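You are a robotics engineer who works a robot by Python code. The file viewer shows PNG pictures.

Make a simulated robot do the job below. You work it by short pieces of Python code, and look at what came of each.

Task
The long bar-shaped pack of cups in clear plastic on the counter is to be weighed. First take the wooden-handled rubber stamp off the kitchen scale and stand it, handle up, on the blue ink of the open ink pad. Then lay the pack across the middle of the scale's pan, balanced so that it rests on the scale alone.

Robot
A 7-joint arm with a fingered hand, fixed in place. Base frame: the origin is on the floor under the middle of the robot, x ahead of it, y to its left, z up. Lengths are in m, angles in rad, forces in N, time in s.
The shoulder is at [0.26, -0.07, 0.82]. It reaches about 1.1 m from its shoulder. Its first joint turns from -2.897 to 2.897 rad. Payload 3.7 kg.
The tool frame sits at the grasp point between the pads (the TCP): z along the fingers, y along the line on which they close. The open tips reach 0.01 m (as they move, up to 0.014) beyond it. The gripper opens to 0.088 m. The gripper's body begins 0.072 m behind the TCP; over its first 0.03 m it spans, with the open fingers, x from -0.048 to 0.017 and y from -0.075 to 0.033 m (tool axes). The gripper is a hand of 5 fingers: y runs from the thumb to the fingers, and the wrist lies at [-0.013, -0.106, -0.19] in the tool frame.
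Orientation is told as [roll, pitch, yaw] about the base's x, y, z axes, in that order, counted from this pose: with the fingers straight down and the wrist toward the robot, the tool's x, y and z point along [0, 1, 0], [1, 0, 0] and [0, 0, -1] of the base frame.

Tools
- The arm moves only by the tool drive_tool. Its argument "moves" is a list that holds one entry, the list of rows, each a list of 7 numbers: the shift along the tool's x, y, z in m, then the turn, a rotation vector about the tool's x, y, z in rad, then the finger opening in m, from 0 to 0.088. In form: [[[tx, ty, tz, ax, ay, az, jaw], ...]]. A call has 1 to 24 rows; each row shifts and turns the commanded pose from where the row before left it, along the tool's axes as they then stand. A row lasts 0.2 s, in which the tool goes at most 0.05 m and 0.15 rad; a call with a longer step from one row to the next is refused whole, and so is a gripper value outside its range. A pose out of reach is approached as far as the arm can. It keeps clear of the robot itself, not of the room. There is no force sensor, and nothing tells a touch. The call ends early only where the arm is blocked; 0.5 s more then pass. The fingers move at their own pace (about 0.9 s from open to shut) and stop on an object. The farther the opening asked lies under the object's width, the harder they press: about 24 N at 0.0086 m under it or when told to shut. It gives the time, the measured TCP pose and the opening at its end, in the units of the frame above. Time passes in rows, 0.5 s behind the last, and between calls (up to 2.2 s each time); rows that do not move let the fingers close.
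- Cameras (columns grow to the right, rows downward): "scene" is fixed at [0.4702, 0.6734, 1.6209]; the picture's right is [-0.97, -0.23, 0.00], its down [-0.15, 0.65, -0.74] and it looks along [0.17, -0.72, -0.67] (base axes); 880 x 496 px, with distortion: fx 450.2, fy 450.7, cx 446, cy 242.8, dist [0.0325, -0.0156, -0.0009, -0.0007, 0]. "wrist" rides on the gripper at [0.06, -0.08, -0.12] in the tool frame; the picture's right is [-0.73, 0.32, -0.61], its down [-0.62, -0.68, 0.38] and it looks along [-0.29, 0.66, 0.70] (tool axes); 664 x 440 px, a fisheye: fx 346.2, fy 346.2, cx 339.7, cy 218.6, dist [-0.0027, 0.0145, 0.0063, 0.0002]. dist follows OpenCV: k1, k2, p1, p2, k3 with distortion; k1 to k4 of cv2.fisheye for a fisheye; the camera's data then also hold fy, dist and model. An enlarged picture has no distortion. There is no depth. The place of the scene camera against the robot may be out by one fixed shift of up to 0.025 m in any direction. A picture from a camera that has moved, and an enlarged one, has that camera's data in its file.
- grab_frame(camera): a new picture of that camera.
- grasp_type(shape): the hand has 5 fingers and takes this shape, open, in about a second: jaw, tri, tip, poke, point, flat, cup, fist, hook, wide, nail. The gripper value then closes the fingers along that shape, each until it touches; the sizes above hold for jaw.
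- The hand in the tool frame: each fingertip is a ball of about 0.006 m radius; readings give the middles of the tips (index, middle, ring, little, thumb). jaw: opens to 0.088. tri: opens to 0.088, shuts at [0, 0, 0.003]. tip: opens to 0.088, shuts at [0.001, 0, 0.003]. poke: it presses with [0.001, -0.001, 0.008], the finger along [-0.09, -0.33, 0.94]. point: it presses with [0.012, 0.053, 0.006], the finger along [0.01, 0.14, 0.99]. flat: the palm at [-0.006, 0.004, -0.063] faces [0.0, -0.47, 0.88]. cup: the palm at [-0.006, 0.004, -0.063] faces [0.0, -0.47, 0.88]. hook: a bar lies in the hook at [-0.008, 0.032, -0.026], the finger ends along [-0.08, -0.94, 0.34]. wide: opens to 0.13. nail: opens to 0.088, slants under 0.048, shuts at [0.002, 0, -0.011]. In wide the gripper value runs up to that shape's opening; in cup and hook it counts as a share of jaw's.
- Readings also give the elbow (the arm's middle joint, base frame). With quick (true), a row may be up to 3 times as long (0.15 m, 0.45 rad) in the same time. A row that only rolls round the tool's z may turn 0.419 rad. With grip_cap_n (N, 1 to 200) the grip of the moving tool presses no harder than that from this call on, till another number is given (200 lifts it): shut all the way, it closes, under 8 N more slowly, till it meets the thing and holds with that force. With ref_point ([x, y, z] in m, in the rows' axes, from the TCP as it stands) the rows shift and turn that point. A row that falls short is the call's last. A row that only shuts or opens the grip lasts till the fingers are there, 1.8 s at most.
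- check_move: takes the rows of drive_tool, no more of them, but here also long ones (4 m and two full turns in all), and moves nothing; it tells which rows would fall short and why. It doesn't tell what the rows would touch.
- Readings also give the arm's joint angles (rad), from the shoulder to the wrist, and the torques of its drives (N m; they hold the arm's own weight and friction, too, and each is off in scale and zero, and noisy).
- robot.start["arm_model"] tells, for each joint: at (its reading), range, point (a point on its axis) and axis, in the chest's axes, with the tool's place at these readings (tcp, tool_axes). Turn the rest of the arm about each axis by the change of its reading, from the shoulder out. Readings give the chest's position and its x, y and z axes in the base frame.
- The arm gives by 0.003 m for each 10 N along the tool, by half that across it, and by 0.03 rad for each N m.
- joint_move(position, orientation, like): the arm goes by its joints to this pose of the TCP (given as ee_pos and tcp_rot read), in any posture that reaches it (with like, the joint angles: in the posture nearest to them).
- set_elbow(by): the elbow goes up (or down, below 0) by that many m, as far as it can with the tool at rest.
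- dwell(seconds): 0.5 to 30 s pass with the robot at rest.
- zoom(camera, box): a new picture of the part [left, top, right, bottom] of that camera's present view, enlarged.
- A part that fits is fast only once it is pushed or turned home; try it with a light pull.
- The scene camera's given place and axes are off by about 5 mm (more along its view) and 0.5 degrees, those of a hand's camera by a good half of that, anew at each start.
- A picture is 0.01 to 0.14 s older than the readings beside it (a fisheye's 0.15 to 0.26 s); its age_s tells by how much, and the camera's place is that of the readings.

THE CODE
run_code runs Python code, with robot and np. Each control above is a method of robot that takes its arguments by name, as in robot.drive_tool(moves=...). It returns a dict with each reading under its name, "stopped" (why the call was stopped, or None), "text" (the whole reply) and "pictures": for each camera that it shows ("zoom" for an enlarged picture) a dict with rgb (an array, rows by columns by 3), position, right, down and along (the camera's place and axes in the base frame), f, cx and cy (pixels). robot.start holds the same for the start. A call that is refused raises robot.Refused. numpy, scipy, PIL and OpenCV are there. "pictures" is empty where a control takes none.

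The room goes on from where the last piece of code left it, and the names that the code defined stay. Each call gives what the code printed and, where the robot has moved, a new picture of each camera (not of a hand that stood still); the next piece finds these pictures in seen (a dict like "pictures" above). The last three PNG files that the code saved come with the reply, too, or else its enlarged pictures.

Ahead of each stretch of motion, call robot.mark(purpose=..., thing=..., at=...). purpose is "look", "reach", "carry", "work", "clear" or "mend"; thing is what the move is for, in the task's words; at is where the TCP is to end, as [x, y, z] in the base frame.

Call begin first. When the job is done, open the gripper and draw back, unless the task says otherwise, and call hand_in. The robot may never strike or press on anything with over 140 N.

Request:
begin()

```text
The code runs in /workdir/runs/start0.
time: 0.0
ee_pos: [0.4435, -0.1117, 1.1665]
tcp_rot: [-0.001, 0.0, 0.001]
finger_gap: 0.0874
shape: jaw
fingertips: [[0.0045, 0.049, 0.0014], [-0.0092, 0.0495, 0.0023], [-0.0229, 0.0492, -0.0004], [-0.0356, 0.0481, -0.0163], [0.0003, -0.0507, 0.0014]]
joint angles: [0.089, -0.768, -0.11, 2.005, 0.042, 1.265, -0.192]
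joint torques: [0.03, 9.41, 1.57, -10.11, 0.16, -0.52, -0.06]
elbow: [-0.0333, -0.0507, 1.1829]
chest position: [0.2611, -0.0002, 0.8196]
chest axes: [[1.0, -0.0002, -0.0005], [0.0002, 1.0, 0.0003], [0.0005, -0.0003, 1.0]]
at 0 s; pictures: scene, wrist
```

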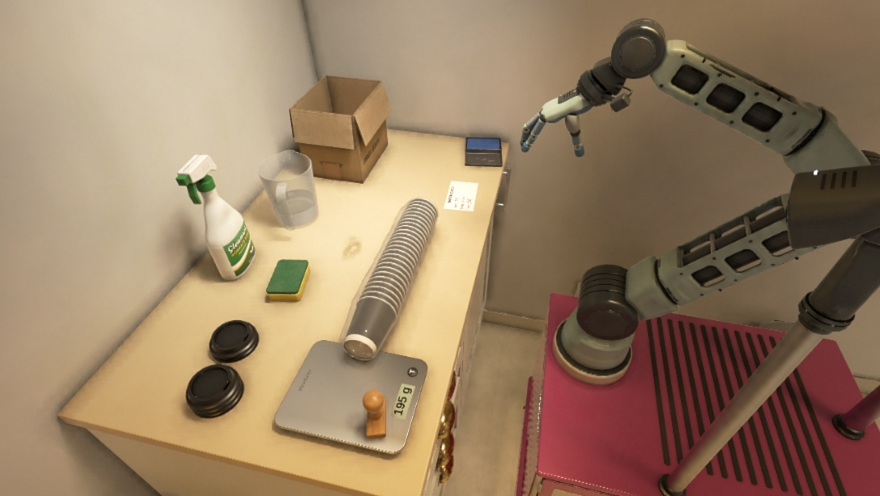

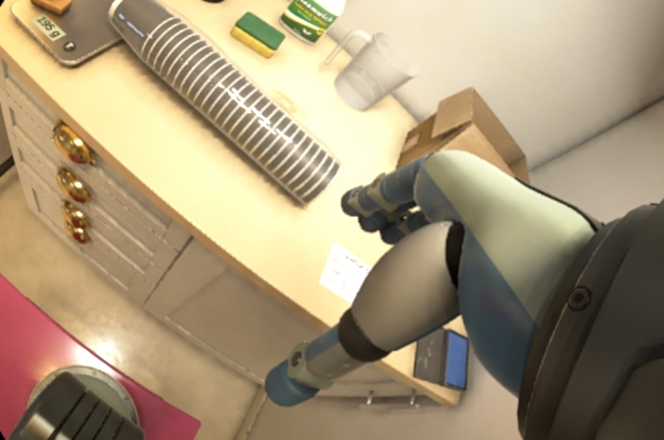

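```python
import numpy as np, cv2, json
from PIL import Image
print(robot.start.keys())
for k,v in robot.start.items():
    if k not in('pictures','text'): print(k,v)
for c,p in robot.start['pictures'].items():
    print(c,{k:v for k,v in p.items() if k!='rgb'})
Z={}
for n,b in dict(scale=[260,320,450,470],pad=[440,120,530,190],pack=[310,180,480,380]).items():
    r=robot.zoom(camera='scene',box=b); Z[n]=r['pictures']['zoom']
    print(n,{k:v for k,v in Z[n].items() if k!='rgb'},Z[n]['rgb'].shape)
```

```text
dict_keys(['stopped', 'text', 'time', 'ee_pos', 'tcp_rot', 'finger_gap', 'shape', 'fingertips', 'joint angles', 'joint torques', 'elbow', 'chest position', 'chest axes', 'pictures', 'arm_model'])
stopped None
time 0.0
ee_pos [0.4435, -0.1117, 1.1665]
tcp_rot [-0.001, 0.0, 0.001]
finger_gap 0.0874
shape jaw
fingertips [[0.0045, 0.049, 0.0014], [-0.0092, 0.0495, 0.0023], [-0.0229, 0.0492, -0.0004], [-0.0356, 0.0481, -0.0163], [0.0003, -0.0507, 0.0014]]
joint angles [0.089, -0.768, -0.11, 2.005, 0.042, 1.265, -0.192]
joint torques [0.03, 9.41, 1.57, -10.11, 0.16, -0.52, -0.06]
elbow [-0.0333, -0.0507, 1.1829]
chest position [0.2611, -0.0002, 0.8196]
chest axes [[1.0, -0.0002, -0.0005], [0.0002, 1.0, 0.0003], [0.0005, -0.0003, 1.0]]
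arm_model {'at': [0.08866, -0.76777, -0.10926, 2.00521, 0.04171, 1.26589, -0.19164], 'range': [[-2.86234, 2.86234], [-1.46608, 2.05949], [-2.56563, 2.56563], [0.03491, 2.56563], [-2.86234, 2.86234], [-2.00713, 2.00713], [-3.00197, 3.00197]], 'point': [[-0.0003, -0.0698, -0.1595], [-0.0004, -0.0697, 0.0005], [-0.0972, -0.0611, 0.1011], [-0.2938, -0.0481, 0.3648], [-0.1849, -0.0729, 0.4471], [0.0762, -0.124, 0.5383], [0.1184, -0.124, 0.4824]], 'axis': [[0.0005, -0.0003, -1.0], [0.0885, 0.9961, -0.0003], [-0.6922, 0.0617, 0.7191], [0.1661, 0.9832, 0.0755], [0.9284, -0.1817, 0.3241], [0.1521, 0.9817, 0.1147], [0.6021, 0.0, -0.7984]], 'slides': [False, False, False, False, False, False, False], 'tcp': [0.1822, -0.1114, 0.3485], 'tool_axes': [[0.0, 1.0, 0.0001], [1.0, 0.0, 0.0003], [0.0003, 0.0001, -1.0]]}
scene {'position': array([0.4702, 0.6734, 1.6209]), 'right': array([-0.9738, -0.2274,  0.    ]), 'down': array([-0.1519,  0.6507, -0.744 ]), 'along': array([ 0.1692, -0.7245, -0.6682]), 'f': 450.2, 'cx': 446.0, 'cy': 242.8, 'fy': 450.7, 'dist': array([ 0.0325, -0.0156, -0.0009, -0.0007,  0.    ]), 'model': 'radial', 'age_s': 0.025}
wrist {'position': array([ 0.3633, -0.0527,  1.2895]), 'right': array([ 0.3209, -0.7278,  0.6061]), 'down': array([-0.6833, -0.6211, -0.3841]), 'along': array([ 0.656 , -0.2909, -0.6966]), 'f': 346.2, 'cx': 339.7, 'cy': 218.6, 'fy': 346.2, 'dist': array([-0.0027,  0.0145,  0.0063,  0.0002]), 'model': 'fisheye', 'age_s': 0.193}
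scale {'position': array([0.4702, 0.6734, 1.6209]), 'right': array([-0.9738, -0.2274,  0.    ]), 'down': array([-0.1519,  0.6507, -0.744 ]), 'along': array([ 0.1692, -0.7245, -0.6682]), 'f': 1503.9, 'cx': 741.8, 'cy': -256.4, 'age_s': 0.025} (497, 880, 3)
pad {'position': array([0.4702, 0.6734, 1.6209]), 'right': array([-0.9738, -0.2274,  0.    ]), 'down': array([-0.1519,  0.6507, -0.744 ]), 'along': array([ 0.1692, -0.7245, -0.6682]), 'f': 3214.9, 'cx': 161.6, 'cy': 873.2, 'age_s': 0.025} (497, 880, 3)
pack {'position': array([0.4702, 0.6734, 1.6209]), 'right': array([-0.9738, -0.2274,  0.    ]), 'down': array([-0.1519,  0.6507, -0.744 ]), 'along': array([ 0.1692, -0.7245, -0.6682]), 'f': 1123.2, 'cx': 566.5, 'cy': 156.2, 'age_s': 0.025} (497, 880, 3)
at 0 s; pictures: 002_zoom.png, 003_zoom.png, 004_zoom.png
```

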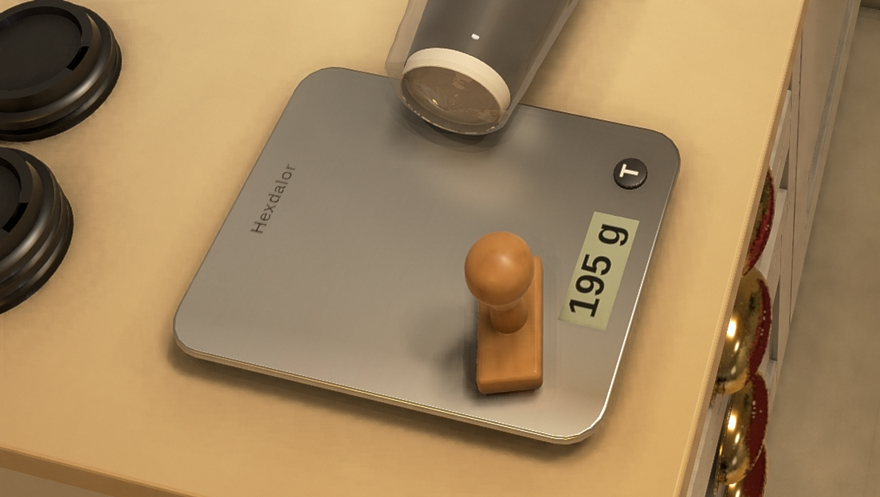

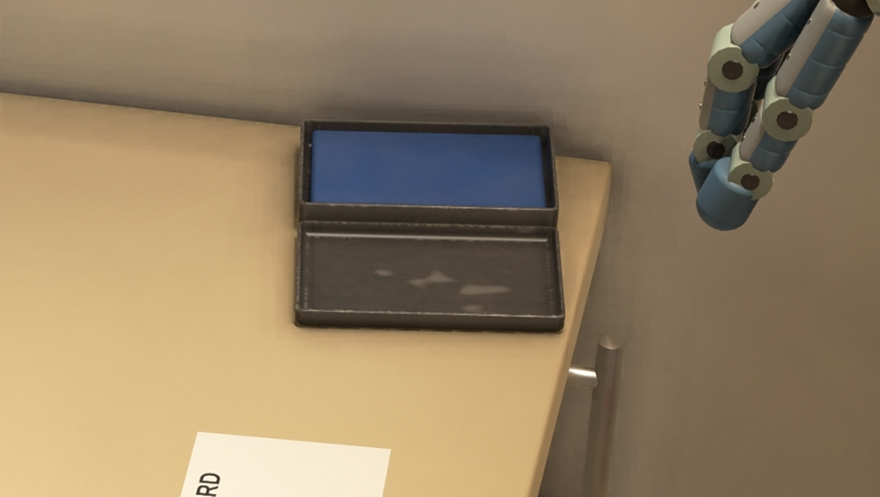

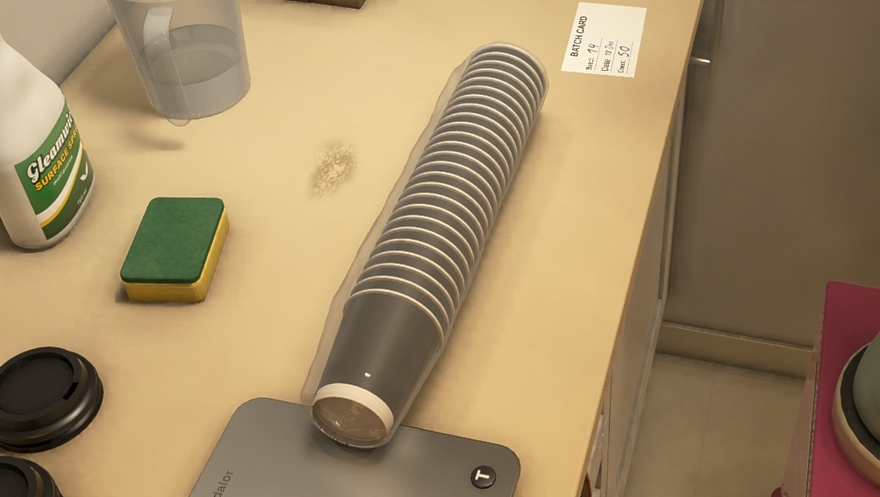

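```python
for n,b in dict(wscale=[0,0,160,106],wpad=[380,300,500,420],wcard=[270,200,400,320]).items():
    r=robot.zoom(camera='wrist',box=b); Z[n]=r['pictures']['zoom']
    print(n,{k:v for k,v in Z[n].items() if k!='rgb'},Z[n]['rgb'].shape)
```

```text
wscale {'position': array([ 0.3633, -0.0527,  1.2895]), 'right': array([ 0.3209, -0.7278,  0.6061]), 'down': array([-0.6833, -0.6211, -0.3841]), 'along': array([ 0.656 , -0.2909, -0.6966]), 'f': 374.7, 'cx': 803.5, 'cy': 803.5, 'age_s': 0.193} (664, 664, 3)
wpad {'position': array([ 0.3633, -0.0527,  1.2895]), 'right': array([ 0.3209, -0.7278,  0.6061]), 'down': array([-0.6833, -0.6211, -0.3841]), 'along': array([ 0.656 , -0.2909, -0.6966]), 'f': 1399.4, 'cx': -149.9, 'cy': -337.1, 'age_s': 0.193} (664, 664, 3)
wcard {'position': array([ 0.3633, -0.0527,  1.2895]), 'right': array([ 0.3209, -0.7278,  0.6061]), 'down': array([-0.6833, -0.6211, -0.3841]), 'along': array([ 0.656 , -0.2909, -0.6966]), 'f': 1694.7, 'cx': 356.5, 'cy': 118.7, 'age_s': 0.193} (664, 664, 3)
at 0 s; pictures: 005_zoom.png, 006_zoom.png, 007_zoom.png
```

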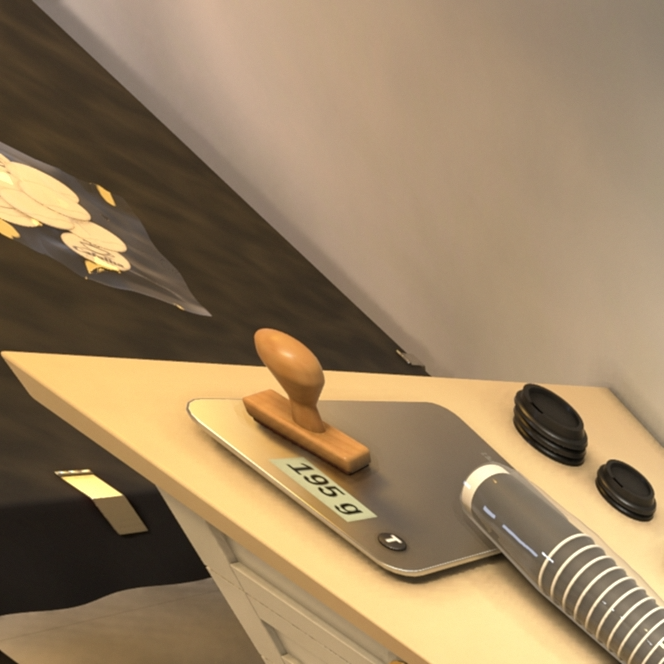

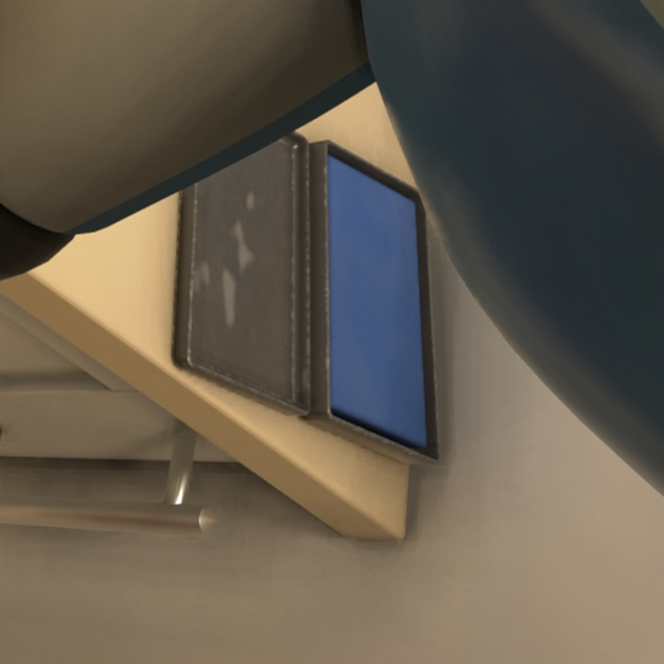

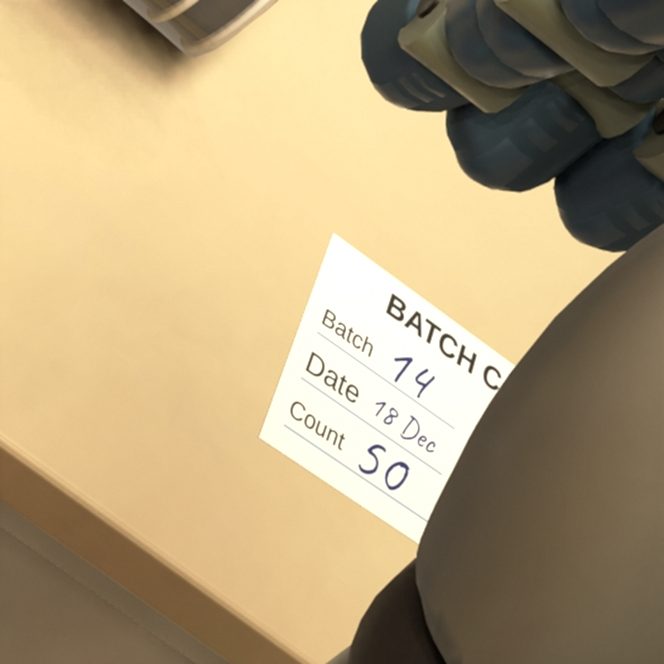

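```python
for n,b in dict(hand=[505,95,605,165],card=[420,165,500,225],stamp=[335,375,435,450]).items():
    r=robot.zoom(camera='scene',box=b); Z[n]=r['pictures']['zoom']
    print(n,{k:v for k,v in Z[n].items() if k in('f','cx','cy')},Z[n]['rgb'].shape)
def ray(p,u,v):
    if p.get('model')=='fisheye':
        K=np.array([[p['f'],0,p['cx']],[0,p['fy'],p['cy']],[0,0,1]])
        x,y=cv2.fisheye.undistortPoints(np.array([[[u,v]]],float),K,np.array(p['dist'],float))[0,0]
    elif 'dist' in p:
        K=np.array([[p['f'],0,p['cx']],[0,p['fy'],p['cy']],[0,0,1]])
        x,y=cv2.undistortPoints(np.array([[[u,v]]],float),K,np.array(p['dist'],float))[0,0]
    else:
        x=(u-p['cx'])/p['f'];y=(v-p['cy'])/p['f']
    d=x*np.array(p['right'])+y*np.array(p['down'])+np.array(p['along'])
    return np.array(p['position'],float),d/np.linalg.norm(d)
def proj(p,X):
    q=np.array(X)-p['position']
    c=np.array([q@p['right'],q@p['down'],q@p['along']])
    if p.get('model')=='fisheye':
        K=np.array([[p['f'],0,p['cx']],[0,p['fy'],p['cy']],[0,0,1]])
        return cv2.fisheye.projectPoints(c.reshape(1,1,3),np.zeros(3),np.zeros(3),K,np.array(p['dist'],float))[0][0,0]
    if 'dist' in p:
        K=np.array([[p['f'],0,p['cx']],[0,p['fy'],p['cy']],[0,0,1]])
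        return cv2.projectPoints(c.reshape(1,1,3),np.zeros(3),np.zeros(3),K,np.array(p['dist'],float))[0][0,0]
    return np.array([p['cx']+p['f']*c[0]/c[2],p['cy']+p['f']*c[1]/c[2]])
def tri(*rays):
    A=np.zeros((3,3));b=np.zeros(3)
    for o,d in rays:
        M=np.eye(3)-np.outer(d,d);A+=M;b+=M@o
    X=np.linalg.solve(A,b)
    return X,[float(np.linalg.norm(np.cross(X-o,d))) for o,d in rays]
def onz(r,z):
    o,d=r;return o+d*(z-o[2])/d[2]
np.set_printoptions(precision=4,suppress=True)
from scipy.spatial.transform import Rotation as Rot
R0=np.array([[0,1,0],[1,0,0],[0,0,-1.]]).T
def Rof(rpy): return Rot.from_euler('xyz',rpy).as_matrix()@R0
s=robot.start
for t in s['fingertips']:
    X=np.array(s['ee_pos'])+Rof(s['tcp_rot'])@np.array(t)
    print(X,proj(Z['hand'],X),proj(Z['wcard'],X),proj(s['pictures']['wrist'],X))
```

```text
hand {'f': 3214.9, 'cx': -335.3, 'cy': 1049.4} (497, 880, 3)
card {'f': 3738.5, 'cx': 323.4, 'cy': 644.6} (497, 880, 3)
stamp {'f': 3009.4, 'cx': 845.4, 'cy': -879.5} (497, 880, 3)
[ 0.4925 -0.1072  1.1651] [237.838  415.9731] [407.9758  58.288 ] [350.2079 206.2679]
[ 0.493  -0.1209  1.1642] [240.4718 393.277 ] [491.2924 134.7801] [367.1768 221.8779]
[ 0.4927 -0.1346  1.1669] [247.4949 359.9827] [590.5684 201.5101] [387.1762 235.3964]
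[ 0.4916 -0.1472  1.1828] [262.7893 286.8108] [769.5947 227.9875] [422.3565 240.4674]
[ 0.3928 -0.1115  1.1651] [613.543  451.9778] [  37.4838 1001.3743] [280.1624 383.3323]
at 0 s; pictures: 008_zoom.png, 009_zoom.png, 010_zoom.png
```

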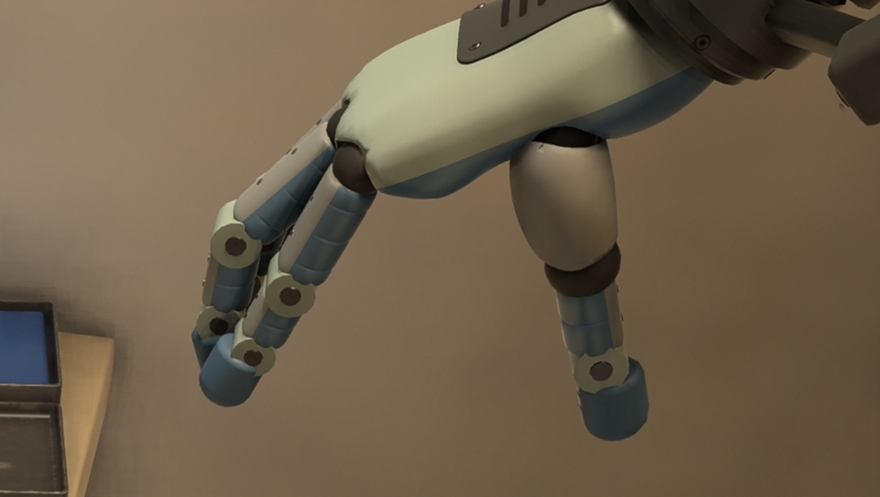

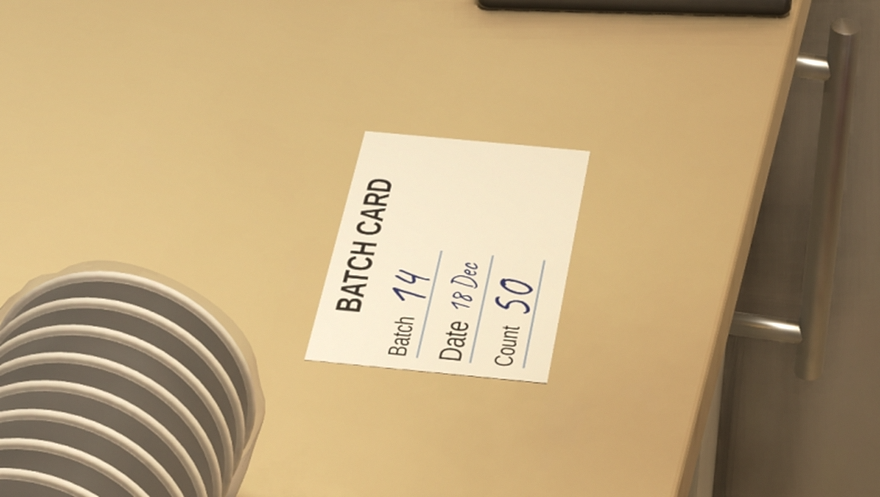

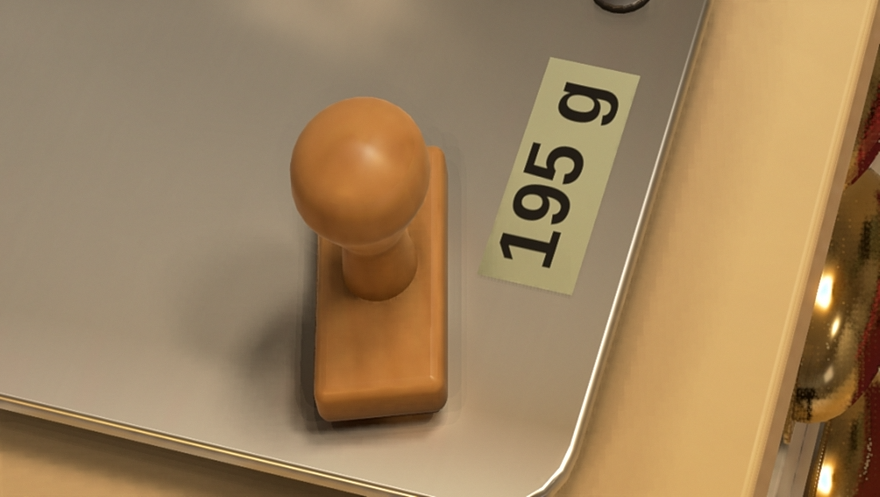

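```python
for n,b in dict(wdisp=[25,0,85,55],wpack=[90,0,210,100],wpack2=[240,110,350,215]).items():
    r=robot.zoom(camera='wrist',box=b); Z[n]=r['pictures']['zoom']
    print(n,{k:v for k,v in Z[n].items() if k in('f','cx','cy')},Z[n]['rgb'].shape)
```

```text
wdisp {'f': 1232.3, 'cx': 1884.5, 'cy': 1378.5} (664, 664, 3)
wpack {'f': 1050.3, 'cx': 1094.6, 'cy': 1008.0} (664, 664, 3)
wpack2 {'f': 1968.5, 'cx': 603.2, 'cy': 670.9} (664, 664, 3)
at 0 s; pictures: 011_zoom.png, 012_zoom.png, 013_zoom.png
```

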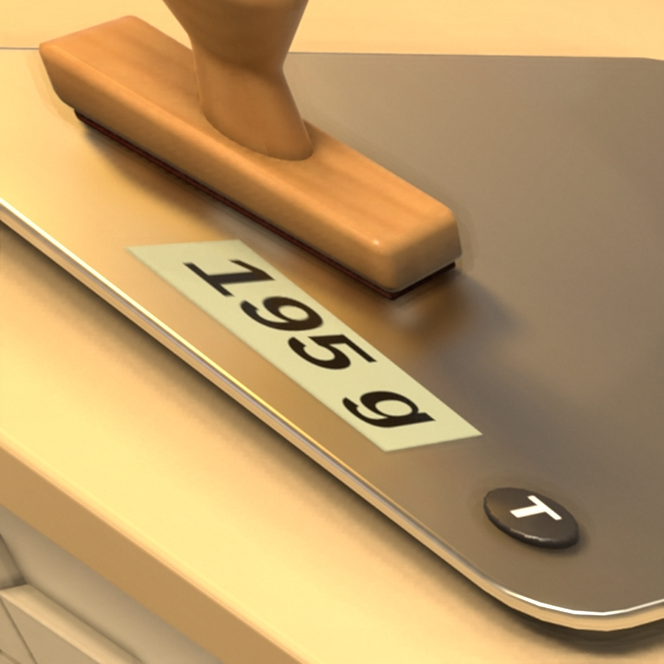

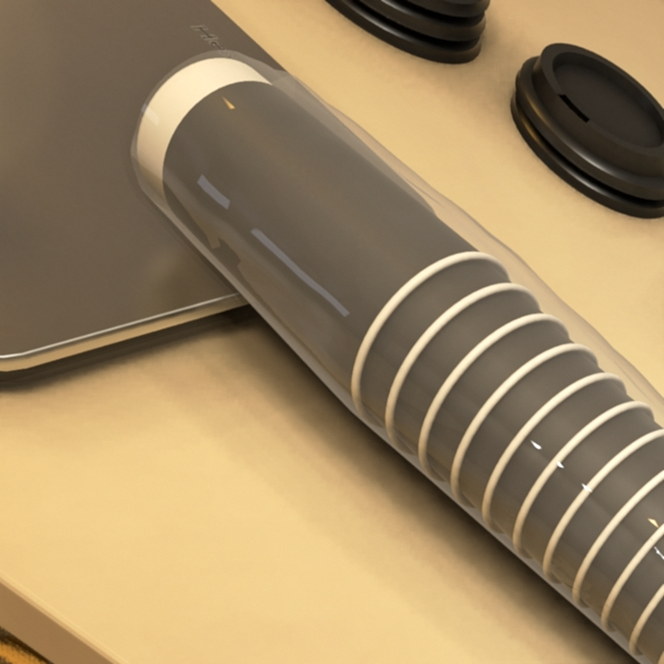

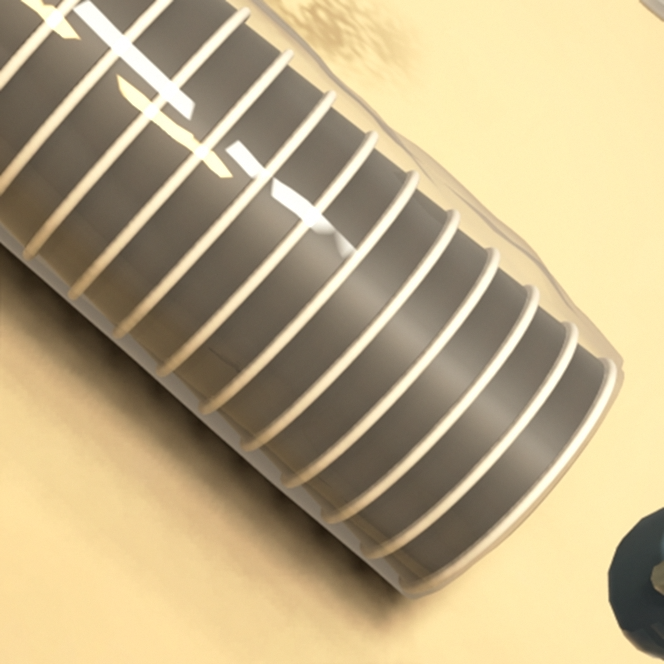

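```python
from scipy.optimize import least_squares
obs={
'cardTL':[('card',304,360),('wcard',334,233)],
'cardBL':[('card',547,383),('wcard',259,437)],
'dTR':[('stamp',550,57),('wdisp',482,434)],
'dBR':[('stamp',640,75),('wdisp',387,451)],
'dBL':[('stamp',572,295),('wdisp',125,247)],
'dTL':[('stamp',478,276),('wdisp',240,239)],
'T':[('scale',630,171),('wdisp',535,511)],
'padFarL':[('pad',302,122),('wpad',420,190)],
'padFarR':[('pad',550,127),('wpad',438,460)],
'padNearL':[('pad',299,204),('wpad',327,142)],
'padNearR':[('pad',557,209),('wpad',328,416)],
'corner':[('pad',611,161),('wpad',405,540)],
'blot':[('pad',433,278),('wpad',243,250)],
}
for k,o in obs.items():
    print(k,*tri(*[ray(Z[n],u,v) for n,u,v in o]))
def corr(p,x):
    q=dict(p);R=Rot.from_rotvec(x[3:6]).as_matrix()
    q['position']=np.array(p['position'])+x[:3]
    for k in('right','down','along'): q[k]=R@np.array(p[k])
    return q
def isw(n): return n.startswith('w')
names=list(obs)
tipsW=[np.array(s['ee_pos'])+Rof(s['tcp_rot'])@np.array(t) for t in s['fingertips']]
def res(x):
    xs,xw=x[:6],x[6:12];P=x[12:].reshape(-1,3);r=[]
    for k,X in zip(names,P):
        for n,u,v in obs[k]:
            p=corr(Z[n],xw if isw(n) else xs)
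            r+=list((proj(p,X)-[u,v])/p['f']/(0.0015 if isw(n) else 0.0007))
    p=corr(Z['hand'],xs)
    r+=list((proj(p,tipsW[4])-[614,413])/6)+list((proj(p,tipsW[0])-[228,380])/6)
    r+=list(xs[:3]/0.014)+list(xs[3:]/0.006)+list(xw[:3]/0.003)+list(xw[3:]/0.005)
    d=dict(zip(names,P))
    r+=[(d['cardTL'][2]-d['cardBL'][2])/0.0005,(d['corner'][2]-d['cardBL'][2])/0.002]
    r+=[(d[k][2]-d['dTR'][2])/0.0005 for k in('dBR','dBL','dTL')]
    r+=[(d[k][2]-d['padFarL'][2])/0.0005 for k in('padFarR','padNearL','padNearR')]
    return np.array(r)
x0=np.r_[np.zeros(12),np.concatenate([tri(*[ray(Z[n],u,v) for n,u,v in obs[k]])[0] for k in names])]
sol=least_squares(res,x0);xs,xw=sol.x[:6],sol.x[6:12]
print(xs,xw,sol.cost)
cov=np.linalg.inv(sol.jac.T@sol.jac);sd=np.sqrt(np.diag(cov));print(sd[:12])
for k,X,e in zip(names,sol.x[12:].reshape(-1,3),sd[12:].reshape(-1,3)):print(k,X,e)
```

```text
cardTL [ 0.6842 -0.2241  0.9073] [0.0034184233561466186, 0.0034184233561462395]
cardBL [ 0.6079 -0.2279  0.9092] [0.0033439453995948694, 0.003343945399595137]
dTR [0.6376 0.2868 0.9237] [0.0012361812515480815, 0.0012361812515483605]
dBR [0.6138 0.2864 0.9239] [0.0009766454211728498, 0.0009766454211729138]
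dBL [0.6138 0.3464 0.9235] [0.0007100257115544044, 0.0007100257115541504]
dTL [0.6377 0.3468 0.9233] [0.0005895046010898162, 0.0005895046010899643]
T [0.6259 0.2614 0.9266] [0.0009346958305372613, 0.0009346958305371865]
padFarL [ 0.6962 -0.5689  0.9222] [0.005457116584157453, 0.0054571165841573975]
padFarR [ 0.5896 -0.5859  0.9245] [0.005077056472247086, 0.005077056472247331]
padNearL [ 0.6849 -0.5071  0.9192] [0.004612225862951111, 0.004612225862951227]
padNearR [ 0.5765 -0.5177  0.9246] [0.0051821832451319815, 0.005182183245131895]
corner [ 0.5616 -0.5895  0.9093] [0.005459938322032525, 0.005459938322032474]
blot [ 0.6211 -0.4749  0.911 ] [0.004883432876532139, 0.004883432876532291]
[-0.0022 -0.0037 -0.0097  0.0031 -0.0024 -0.0022] [-0.0012  0.0004 -0.0006 -0.0011  0.0018  0.0011] 3.2447840178372918
[0.0038 0.0093 0.0067 0.0042 0.0048 0.0039 0.0021 0.0029 0.0024 0.0036
 0.0042 0.0038]
cardTL [ 0.6831 -0.2239  0.9006] [0.0039 0.005  0.0055]
cardBL [ 0.6075 -0.229   0.9005] [0.003  0.0049 0.0054]
dTR [0.6353 0.2886 0.9208] [0.0037 0.0046 0.0056]
dBR [0.6117 0.2883 0.9208] [0.0034 0.0046 0.0056]
dBL [0.6116 0.348  0.9209] [0.0035 0.0052 0.0056]
dTL [0.6353 0.3482 0.9207] [0.0038 0.0053 0.0056]
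T [0.6238 0.2633 0.9234] [0.0035 0.0043 0.0055]
padFarL [ 0.6942 -0.5685  0.9156] [0.0045 0.01   0.0058]
padFarR [ 0.5886 -0.5893  0.9157] [0.0033 0.0104 0.0058]
padNearL [ 0.6816 -0.5034  0.9155] [0.0042 0.009  0.0058]
padNearR [ 0.5756 -0.5212  0.9156] [0.003  0.0093 0.0058]
corner [ 0.5604 -0.5934  0.9001] [0.0031 0.0106 0.0059]
blot [ 0.6201 -0.4772  0.9027] [0.0035 0.0088 0.006 ]
at 0 s; pictures: none, as the robot has not moved
```

```python
def C(n): return corr(Z[n],xw if isw(n) else xs)
def T(*o): return tri(*[ray(C(n),u,v) for n,u,v in o])
def P(n,u,v,z): return onz(ray(C(n),u,v),z)
print('knob',T(('stamp',360,170),('wscale',289,360)))
print('base top corner -x,-y',T(('stamp',443,148),('wdisp',392,258)))
print('base top corner -x,+y',T(('stamp',444,385),('wdisp',40,47)))
print('base top corner +x,+y',T(('stamp',316,393),('wdisp',133,15)))
print('rubber -x,-y',P('wdisp',392,299,.921),'rubber -x,+y',P('wdisp',76,117,.921),'rubber +x,-y',P('wdisp',455,267,.921))
print('rubber near',P('stamp',333,423,.921),P('stamp',438,414,.921))
print('scale edges')
for uv in [(340,67),(640,127),(680,165),(610,410),(560,440),(200,353),(175,320),(300,90)]: print(uv,P('scale',*uv,.921))
print('ink')
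for z in(.911,.913):
  print([P('pad',*uv,z) for uv in [(313,130),(541,136)]],[P('wpad',*uv,z) for uv in [(329,155),(415,203),(427,448),(331,412)]])
S0=robot.start['pictures']['scene'];Sc=corr(S0,xs)
print('counter',[onz(ray(Sc,*uv),.9) for uv in [(58,416),(330,496),(420,496),(509,143),(390,129)]])
print('others',[onz(ray(Sc,*uv),z) for uv,z in [((215,385),.93),((233,338),.92),((290,277),.93),((237,270),.9),((298,215),.9),((362,183),.9),((387,143),.9),((313,175),.9)]])
for n,b in dict(pend=[325,290,415,370],pfar=[380,185,460,255],pmid=[345,225,440,320]).items():
    r=robot.zoom(camera='scene',box=b); Z[n]=r['pictures']['zoom']
```

```text
knob (array([0.6536, 0.3592, 0.9819]), [0.0004914297123220742, 0.0004914297123220273])
base top corner -x,-y (array([0.6509, 0.3252, 0.9345]), [0.0005811697517836884, 0.0005811697517837686])
base top corner -x,+y (array([0.631 , 0.3821, 0.9365]), [0.000286899853668292, 0.0002868998536683447])
base top corner +x,+y (array([0.6579, 0.391 , 0.9369]), [0.0005698922161788122, 0.0005698922161788937])
rubber -x,-y [0.6515 0.3282 0.921 ] rubber -x,+y [0.6331 0.3823 0.921 ] rubber +x,-y [0.6747 0.3356 0.921 ]
rubber near [0.6566 0.39   0.921 ] [0.6336 0.3825 0.921 ]
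scale edges
(340, 67) [0.799 0.235 0.921]
(640, 127) [0.6265 0.2351 0.921 ]
(680, 165) [0.5997 0.2527 0.921 ]
(610, 410) [0.5984 0.384  0.921 ]
(560, 440) [0.6165 0.4021 0.921 ]
(200, 353) [0.7953 0.4015 0.921 ]
(175, 320) [0.815  0.3892 0.921 ]
(300, 90) [0.814 0.254 0.921]
ink
[array([ 0.6895, -0.5723,  0.911 ]), array([ 0.5916, -0.589 ,  0.911 ])] [array([ 0.6801, -0.5114,  0.911 ]), array([ 0.6906, -0.5714,  0.911 ]), array([ 0.5933, -0.5888,  0.911 ]), array([ 0.5802, -0.5283,  0.911 ])]
[array([ 0.6888, -0.5687,  0.913 ]), array([ 0.5913, -0.5854,  0.913 ])] [array([ 0.6784, -0.509 ,  0.913 ]), array([ 0.6889, -0.5687,  0.913 ]), array([ 0.592 , -0.5859,  0.913 ]), array([ 0.579 , -0.5258,  0.913 ])]
counter [array([1.1713, 0.4564, 0.9   ]), array([0.6879, 0.4717, 0.9   ]), array([0.5611, 0.443 , 0.9   ]), array([ 0.5606, -0.5918,  0.9   ]), array([ 0.9502, -0.5958,  0.9   ])]
others [array([0.935 , 0.3642, 0.93  ]), array([0.967 , 0.2673, 0.92  ]), array([0.9321, 0.1103, 0.93  ]), array([1.0755, 0.0918, 0.9   ]), array([ 1.0352, -0.1162,  0.9   ]), array([ 0.929 , -0.2856,  0.9   ]), array([ 0.9311, -0.5081,  0.9   ]), array([ 1.0773, -0.2917,  0.9   ])]
at 0 s; pictures: 014_zoom.png, 015_zoom.png, 016_zoom.png
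```

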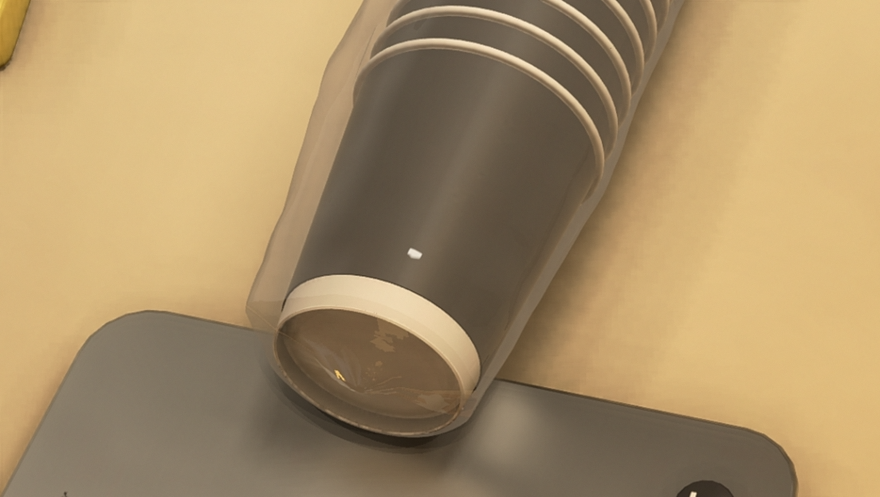

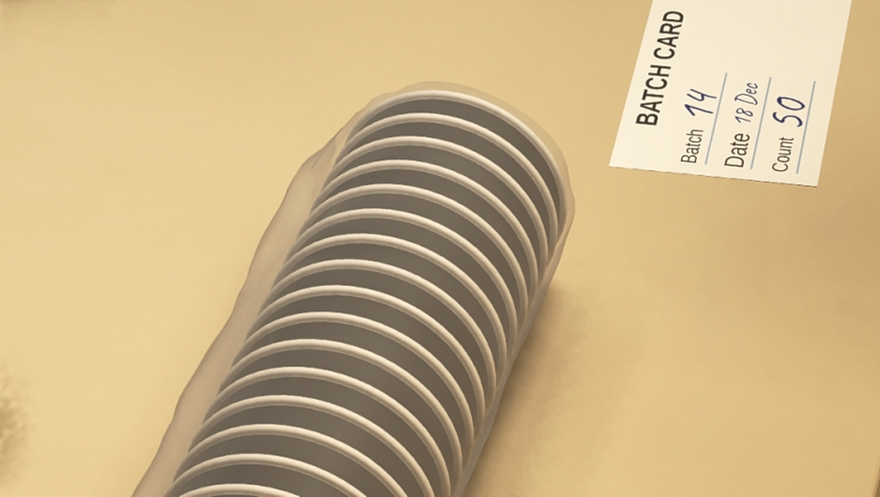

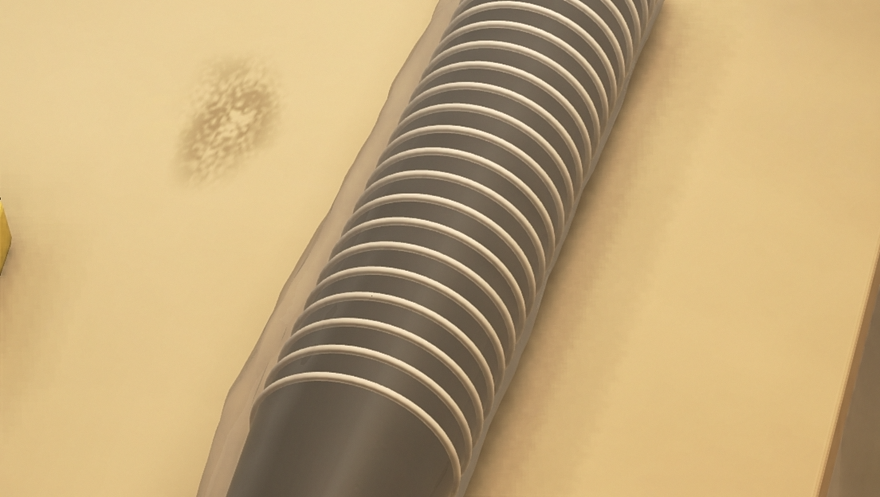

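```python
rim1=[('pend',p) for p in [(356,92),(375,62),(410,47),(450,43),(500,56),(550,87),(585,125),(601,165),(594,195)]]+[('wpack',p) for p in [(358,410),(357,370),(375,322),(410,283),(450,259),(480,255),(503,272)]]
rimN=[('pfar',p) for p in [(400,96),(430,93),(480,103),(520,127),(550,160),(564,200)]]+[('wpack2',p) for p in [(612,362),(608,395),(570,455),(520,513),(460,567),(415,590)]]
bot=[('pend',p) for p in [(275,345),(295,315),(340,307),(400,325),(450,368),(464,405),(440,433),(400,436),(340,420),(290,380)]]+[('wpack',p) for p in [(140,170),(138,130),(160,85),(200,58),(235,57)]]
def circ(c,a,r,n=720):
    a=a/np.linalg.norm(a);e1=np.cross(a,[0,0,1.]);e1/=np.linalg.norm(e1);e2=np.cross(a,e1)
    t=np.linspace(0,2*np.pi,n);return c+r*(np.outer(np.cos(t),e1)+np.outer(np.sin(t),e2))
def projm(p,X):
    q=X-p['position'];c=np.c_[q@p['right'],q@p['down'],q@p['along']]
    return np.c_[p['cx']+p['f']*c[:,0]/c[:,2],p['cy']+p['f']*c[:,1]/c[:,2]]
def dcurve(U,pt):
    a=U[:-1];b=U[1:];t=np.clip(((pt-a)*(b-a)).sum(1)/((b-a)**2).sum(1),0,1)
    return np.min(np.linalg.norm(a+t[:,None]*(b-a)-pt,axis=1))
CC={n:C(n) for n in Z}
def r2(x):
    A,B,r,rb,l=x[:3],x[3:6],x[6],x[7],x[8];a=(A-B)/np.linalg.norm(A-B);o=[]
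    for pts,c,rr in((rim1,A,r),(rimN,B,r),(bot,A+a*l,rb)):
        X=circ(c,a,rr)
        for n,pt in pts:o.append(dcurve(projm(CC[n],X),np.array(pt))/CC[n]['f']*1000)
    return np.array(o)
so=least_squares(r2,[.72,.17,.95,.71,-.13,.94,.037,.027,.085],x_scale=0.01)
print(so.x,np.sqrt(np.mean(so.fun**2)))
A,B=so.x[:3],so.x[3:6];ax=(A-B)/np.linalg.norm(A-B);E=A+ax*so.x[8]
print(ax,E,B,np.linalg.norm(E-B),(E+B)/2)
im=Z['pack']['rgb'].copy()
for c,rr in((A,so.x[6]),(B,so.x[6]),(E,so.x[7])):
    cv2.polylines(im,[projm(CC['pack'],circ(c,ax,rr)).astype(np.int32)],True,(255,0,0),1)
Image.fromarray(im).save('fit.png')
```

```text
[ 0.7189  0.1739  0.9516  0.7201 -0.1502  0.9404  0.0386  0.028   0.0892] 0.785733407812058
[-0.0036  0.9994  0.0344] [0.7186 0.263  0.9547] [ 0.7201 -0.1502  0.9404] 0.4134473608847314 [0.7193 0.0564 0.9475]
at 0 s; pictures: fit.png
```

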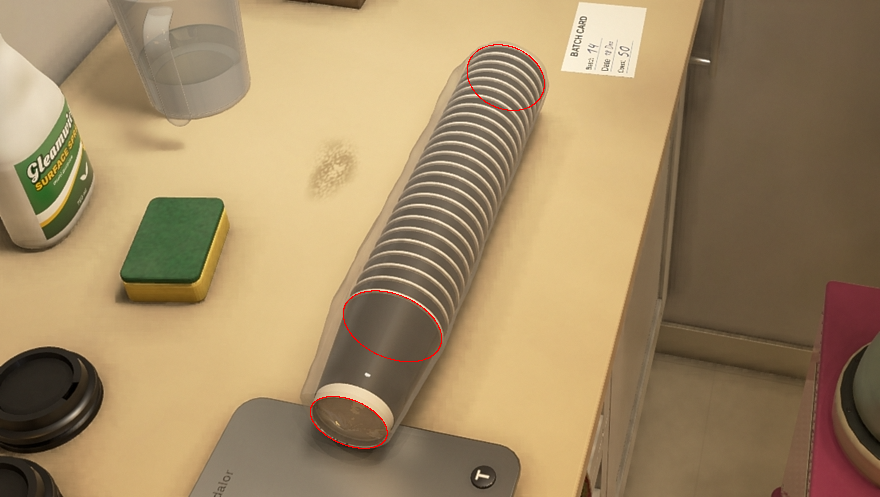

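```python
for n,b in dict(skirt=[470,280,570,350],cornerw=[270,20,420,150]).items():
    r=robot.zoom(camera='scene',box=b); Z[n]=r['pictures']['zoom']
r=robot.zoom(camera='wrist',box=[200,340,480,440]); Z['wwall']=r['pictures']['zoom']
```

```text
at 0 s; pictures: 017_zoom.png, 018_zoom.png, 019_zoom.png
```

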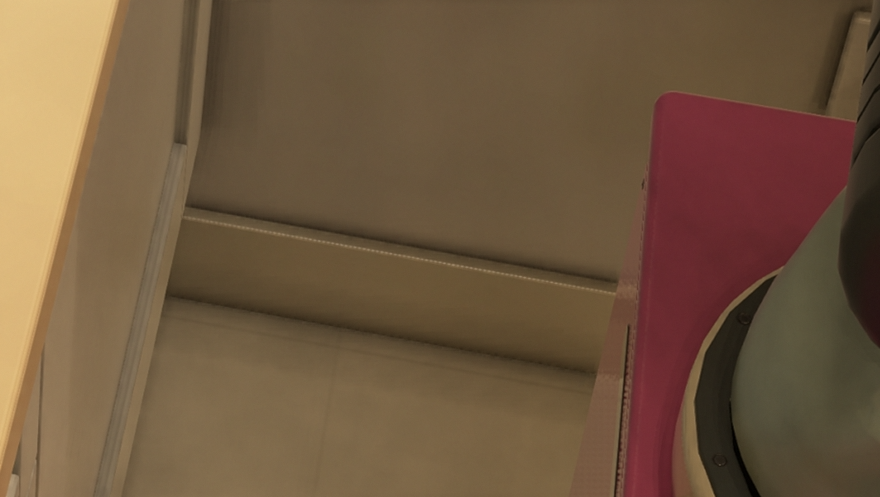

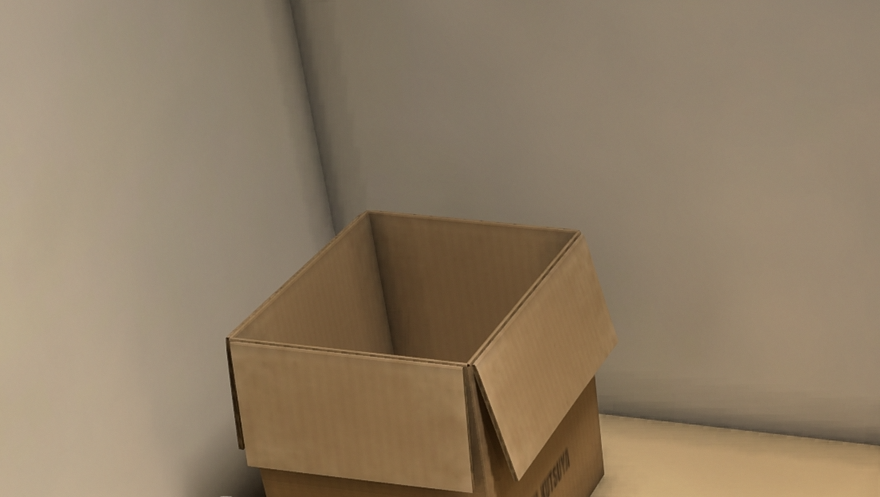

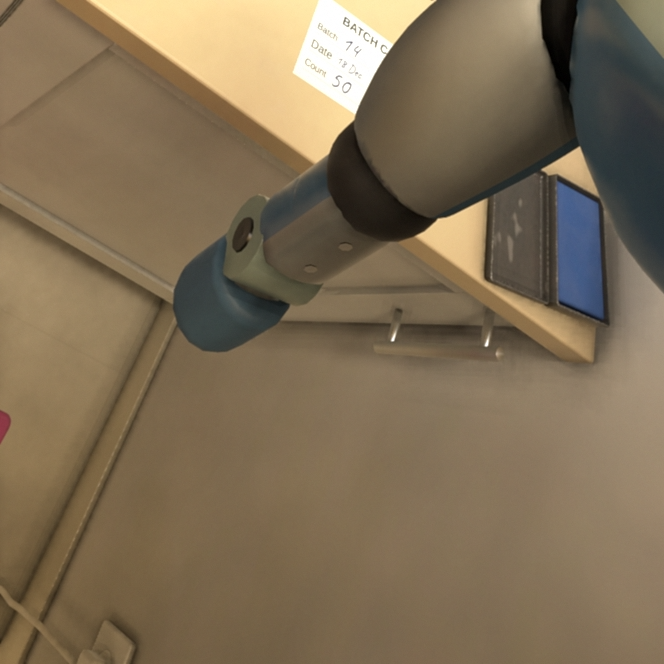

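```python
print('skirt foot',P('skirt',170,296,0),P('skirt',594,373,0))
print('wrist foot',P('wwall',160,305,0),P('wwall',20,595,0))
# top edge of skirting (front), as planes through both cameras
def planeline(n,p1,p2):
    o,d1=ray(C(n),*p1);o,d2=ray(C(n),*p2);nn=np.cross(d1,d2);nn/=np.linalg.norm(nn);return nn,nn@o
def inter(a,b,x):
    A=np.array([a[0][1:],b[0][1:]]);return np.linalg.solve(A,[a[1]-a[0][0]*x,b[1]-b[0][0]*x])
a=planeline('skirt',(186,216),(615,291));b=planeline('wwall',(174,325),(35,645))
print(inter(a,b,.5))
for z in (.07,.08,.09,.1): print(z,P('skirt',186,216,z),P('skirt',186,207,z))
o,d=ray(C('cornerw'),310,110)
for x in (1.17,1.18,1.19,1.2): print(o+d*(x-o[0])/d[0])
```

```text
skirt foot [ 0.5997 -0.5921  0.    ] [ 0.3358 -0.5917  0.    ]
wrist foot [ 0.6096 -0.5859  0.    ] [ 0.2062 -0.5826  0.    ]
[-0.596   0.0754]
0.07 [ 0.5947 -0.6003  0.07  ] [ 0.5958 -0.6073  0.07  ]
0.08 [ 0.5939 -0.592   0.08  ] [ 0.595 -0.599  0.08 ]
0.09 [ 0.593  -0.5838  0.09  ] [ 0.5942 -0.5907  0.09  ]
0.1 [ 0.5922 -0.5755  0.1   ] [ 0.5934 -0.5824  0.1   ]
[ 1.17   -0.5865  1.1377]
[ 1.18   -0.6044  1.131 ]
[ 1.19   -0.6223  1.1242]
[ 1.2    -0.6401  1.1175]
at 0 s; pictures: none, as the robot has not moved
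```

```python
sil=[('wscale',p) for p in [(255,338),(262,329),(280,331),(305,346),(320,365),(325,383),(265,362),(280,385)]]+[('stamp',p) for p in [(291,172),(305,125),(360,97),(410,118),(430,172),(412,222),(310,222)]]
def r3(x):
    c=x[:3];S=np.array([x[3],x[3],x[4]]);o=[]
    for n,pt in sil:
        oo,d=ray(C(n),*pt);o2=(oo-c)/S;d2=d/S;d2/=np.linalg.norm(d2)
        o.append((np.linalg.norm(np.cross(o2,d2))-1)*x[3]*1000)
    return o
k=least_squares(r3,[.654,.359,.98,.016,.02],x_scale=.01);print(k.x,k.fun)
def Ryp(yaw,tilt=0.,side=0.):
    # yaw about base z; tilt>0 points the fingers forward (toward tool +y)
    return Rot.from_euler('z',yaw,degrees=True).as_matrix()@R0@Rot.from_rotvec([-np.radians(tilt),0,0]).as_matrix()@Rot.from_rotvec([0,np.radians(side),0]).as_matrix()
print(Ryp(0,10))
def rows_of(p,R,poses):
    rows=[]
    for q,Q,j in poses:
        rows.append([*map(float,R.T@(q-p)),*map(float,Rot.from_matrix(R.T@Q).as_rotvec()),float(j)]);p,R=q,Q
    return rows
cur=dict(p=np.array(s['ee_pos']),R=Rof(s['tcp_rot']),j=0.088)
W=[(np.array([.654,.359,1.05]),Ryp(7,8),.06),(np.array([.654,.359,.98]),Ryp(7,8),.06),(np.array([.654,.359,1.08]),Ryp(7,8),.06),(np.array([.63,-.1,1.1]),Ryp(-45,8),.06),(np.array([.635,-.544,1.0]),Ryp(-92,8),.06),(np.array([.635,-.544,.97]),Ryp(-92,8),.06),(np.array([.66,-.3,1.1]),Ryp(-50,0),.06),(np.array([.72,.04,1.05]),Ryp(0),.06),(np.array([.72,.04,.93]),Ryp(0),.06),(np.array([.707,.318,.95]),Ryp(0),.06)]
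print(robot.check_move(moves=[rows_of(cur['p'],cur['R'],W)])['text'])
```

```text
[0.6541 0.3583 0.9793 0.0153 0.0193] [ 0.9904  0.3499 -0.8488 -0.2555  0.0905 -0.3908 -0.8813  0.8971  0.3726
  0.7165 -0.0105 -0.037  -0.1538 -0.3864 -0.4529]
[[ 0.      0.9848  0.1736]
 [ 1.      0.      0.    ]
 [ 0.      0.1736 -0.9848]]
every row is in reach
fingertips at the last pose, as now bent (base frame): [[0.756, 0.323, 0.95], [0.757, 0.309, 0.949], [0.757, 0.295, 0.952], [0.755, 0.282, 0.968], [0.657, 0.318, 0.951]]
at 0 s; pictures: scene, wrist
```

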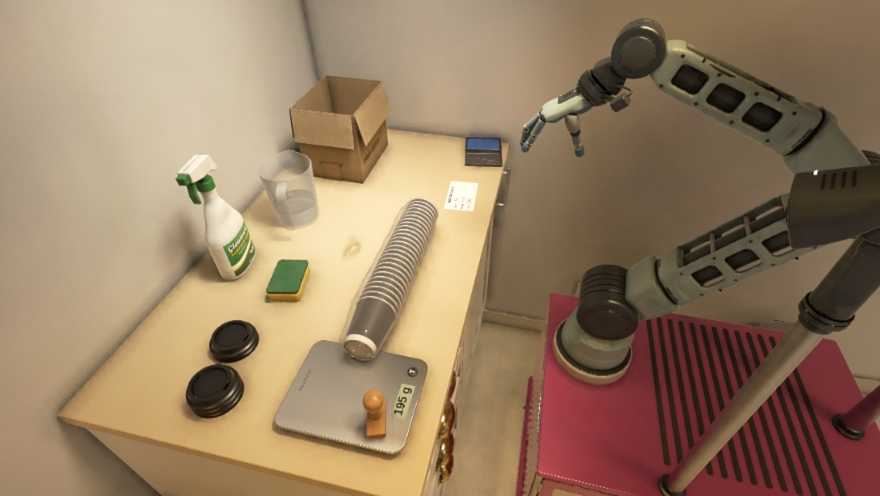

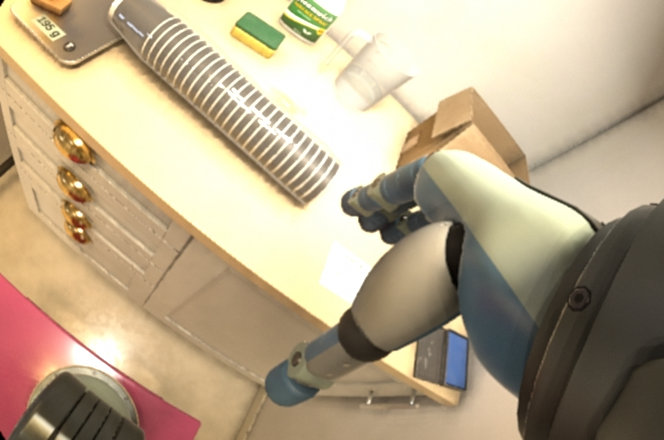

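```python
from scipy.interpolate import PchipInterpolator, CubicSpline
def plan(wps,vmax=0.044,wmax=0.13,nmin=3,ramp=0.25):
    """smooth path from cur through wps [(p,R,jaw)], eased at both ends"""
    p0,Rb,j0=cur['p'],cur['R'],cur['j']
    V=[np.r_[p0,np.zeros(3),j0]]+[np.r_[q,Rot.from_matrix(Q@Rb.T).as_rotvec(),j] for q,Q,j in wps]
    V=np.array(V)
    def L(D): return np.maximum(np.linalg.norm(D[:,:3],axis=1)/vmax,np.linalg.norm(D[:,3:6],axis=1)/wmax)+1e-9
    u=np.r_[0,np.cumsum(L(np.diff(V,axis=0)))]
    f=PchipInterpolator(u,V,axis=0)
    uu=np.linspace(0,u[-1],600);D=f(uu);sarc=np.r_[0,np.cumsum(L(np.diff(D,axis=0)))]
    for n in range(nmin,60):
        t=(np.arange(n)+.5)/n
        v=np.minimum(1,np.minimum(t,1-t)/ramp+0.12);v/=v.sum()
        if v.max()*sarc[-1]<=1.0:break
    X=f(np.interp(np.cumsum(v)*sarc[-1],sarc,uu))
    return [(x[:3],Rot.from_rotvec(x[3:6]).as_matrix()@Rb,x[6]) for x in X]
def show(r):
    for k in('stopped','time','ee_pos','tcp_rot','finger_gap','fingertips','joint angles','joint torques','elbow'):print(k,r.get(k))
def run(poses,**kw):
    global last
    rows=rows_of(cur['p'],cur['R'],poses)
    assert len(rows)<=24,len(rows)
    r=robot.drive_tool(moves=[rows],**kw);last=r
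    cur.update(p=poses[-1][0],R=poses[-1][1],j=poses[-1][2])
    show(r);print('rows',len(rows),'err',np.array(r['ee_pos'])-cur['p'],Rot.from_matrix(Rof(r['tcp_rot'])@cur['R'].T).as_rotvec())
    return r
Rg=Ryp(7,8)
pre=np.array([.654,.358,1.035])
robot.mark(purpose='reach',thing='wooden-handled rubber stamp',at=[.654,.358,.98])
r=robot.grasp_type(shape='tri');show(r)
poses=plan([(np.array([.625,.285,1.095]),Ryp(6,7),.066),(pre,Rg,.062)])
r=run(poses)
```

```text
stopped None
time 0.9
ee_pos [0.4432, -0.1116, 1.1663]
tcp_rot [0.001, 0.002, 0.001]
finger_gap 0.0863
fingertips [[0.007, 0.0488, 0.0026], [-0.0069, 0.0498, 0.0027], [-0.0218, -0.0059, -0.0426], [-0.0315, -0.0069, -0.0484], [0.0003, -0.0507, 0.0014]]
joint angles [0.089, -0.768, -0.11, 2.005, 0.042, 1.265, -0.192]
joint torques [-0.02, 10.08, 1.42, -10.55, 0.14, -0.49, -0.06]
elbow [-0.0344, -0.0473, 1.1878]
stopped None
time 5.7
ee_pos [0.6535, 0.3588, 1.0366]
tcp_rot [0.0, -0.139, 0.122]
finger_gap 0.0629
fingertips [[0.0079, 0.037, 0.0032], [-0.0074, 0.0371, 0.0031], [-0.0212, -0.0066, -0.0473], [-0.0301, -0.0066, -0.0517], [-0.0008, -0.0377, 0.0028]]
joint angles [0.908, -0.361, 1.58, 1.785, -0.147, 0.709, 0.752]
joint torques [-0.4, 10.23, -4.03, -10.75, -0.27, -0.36, -0.06]
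elbow [0.1905, 0.0872, 1.2567]
rows 16 err [-0.0005  0.0008  0.0016] [-0.0001  0.0006 -0.0002]
at 6 s; pictures: scene, wrist
```

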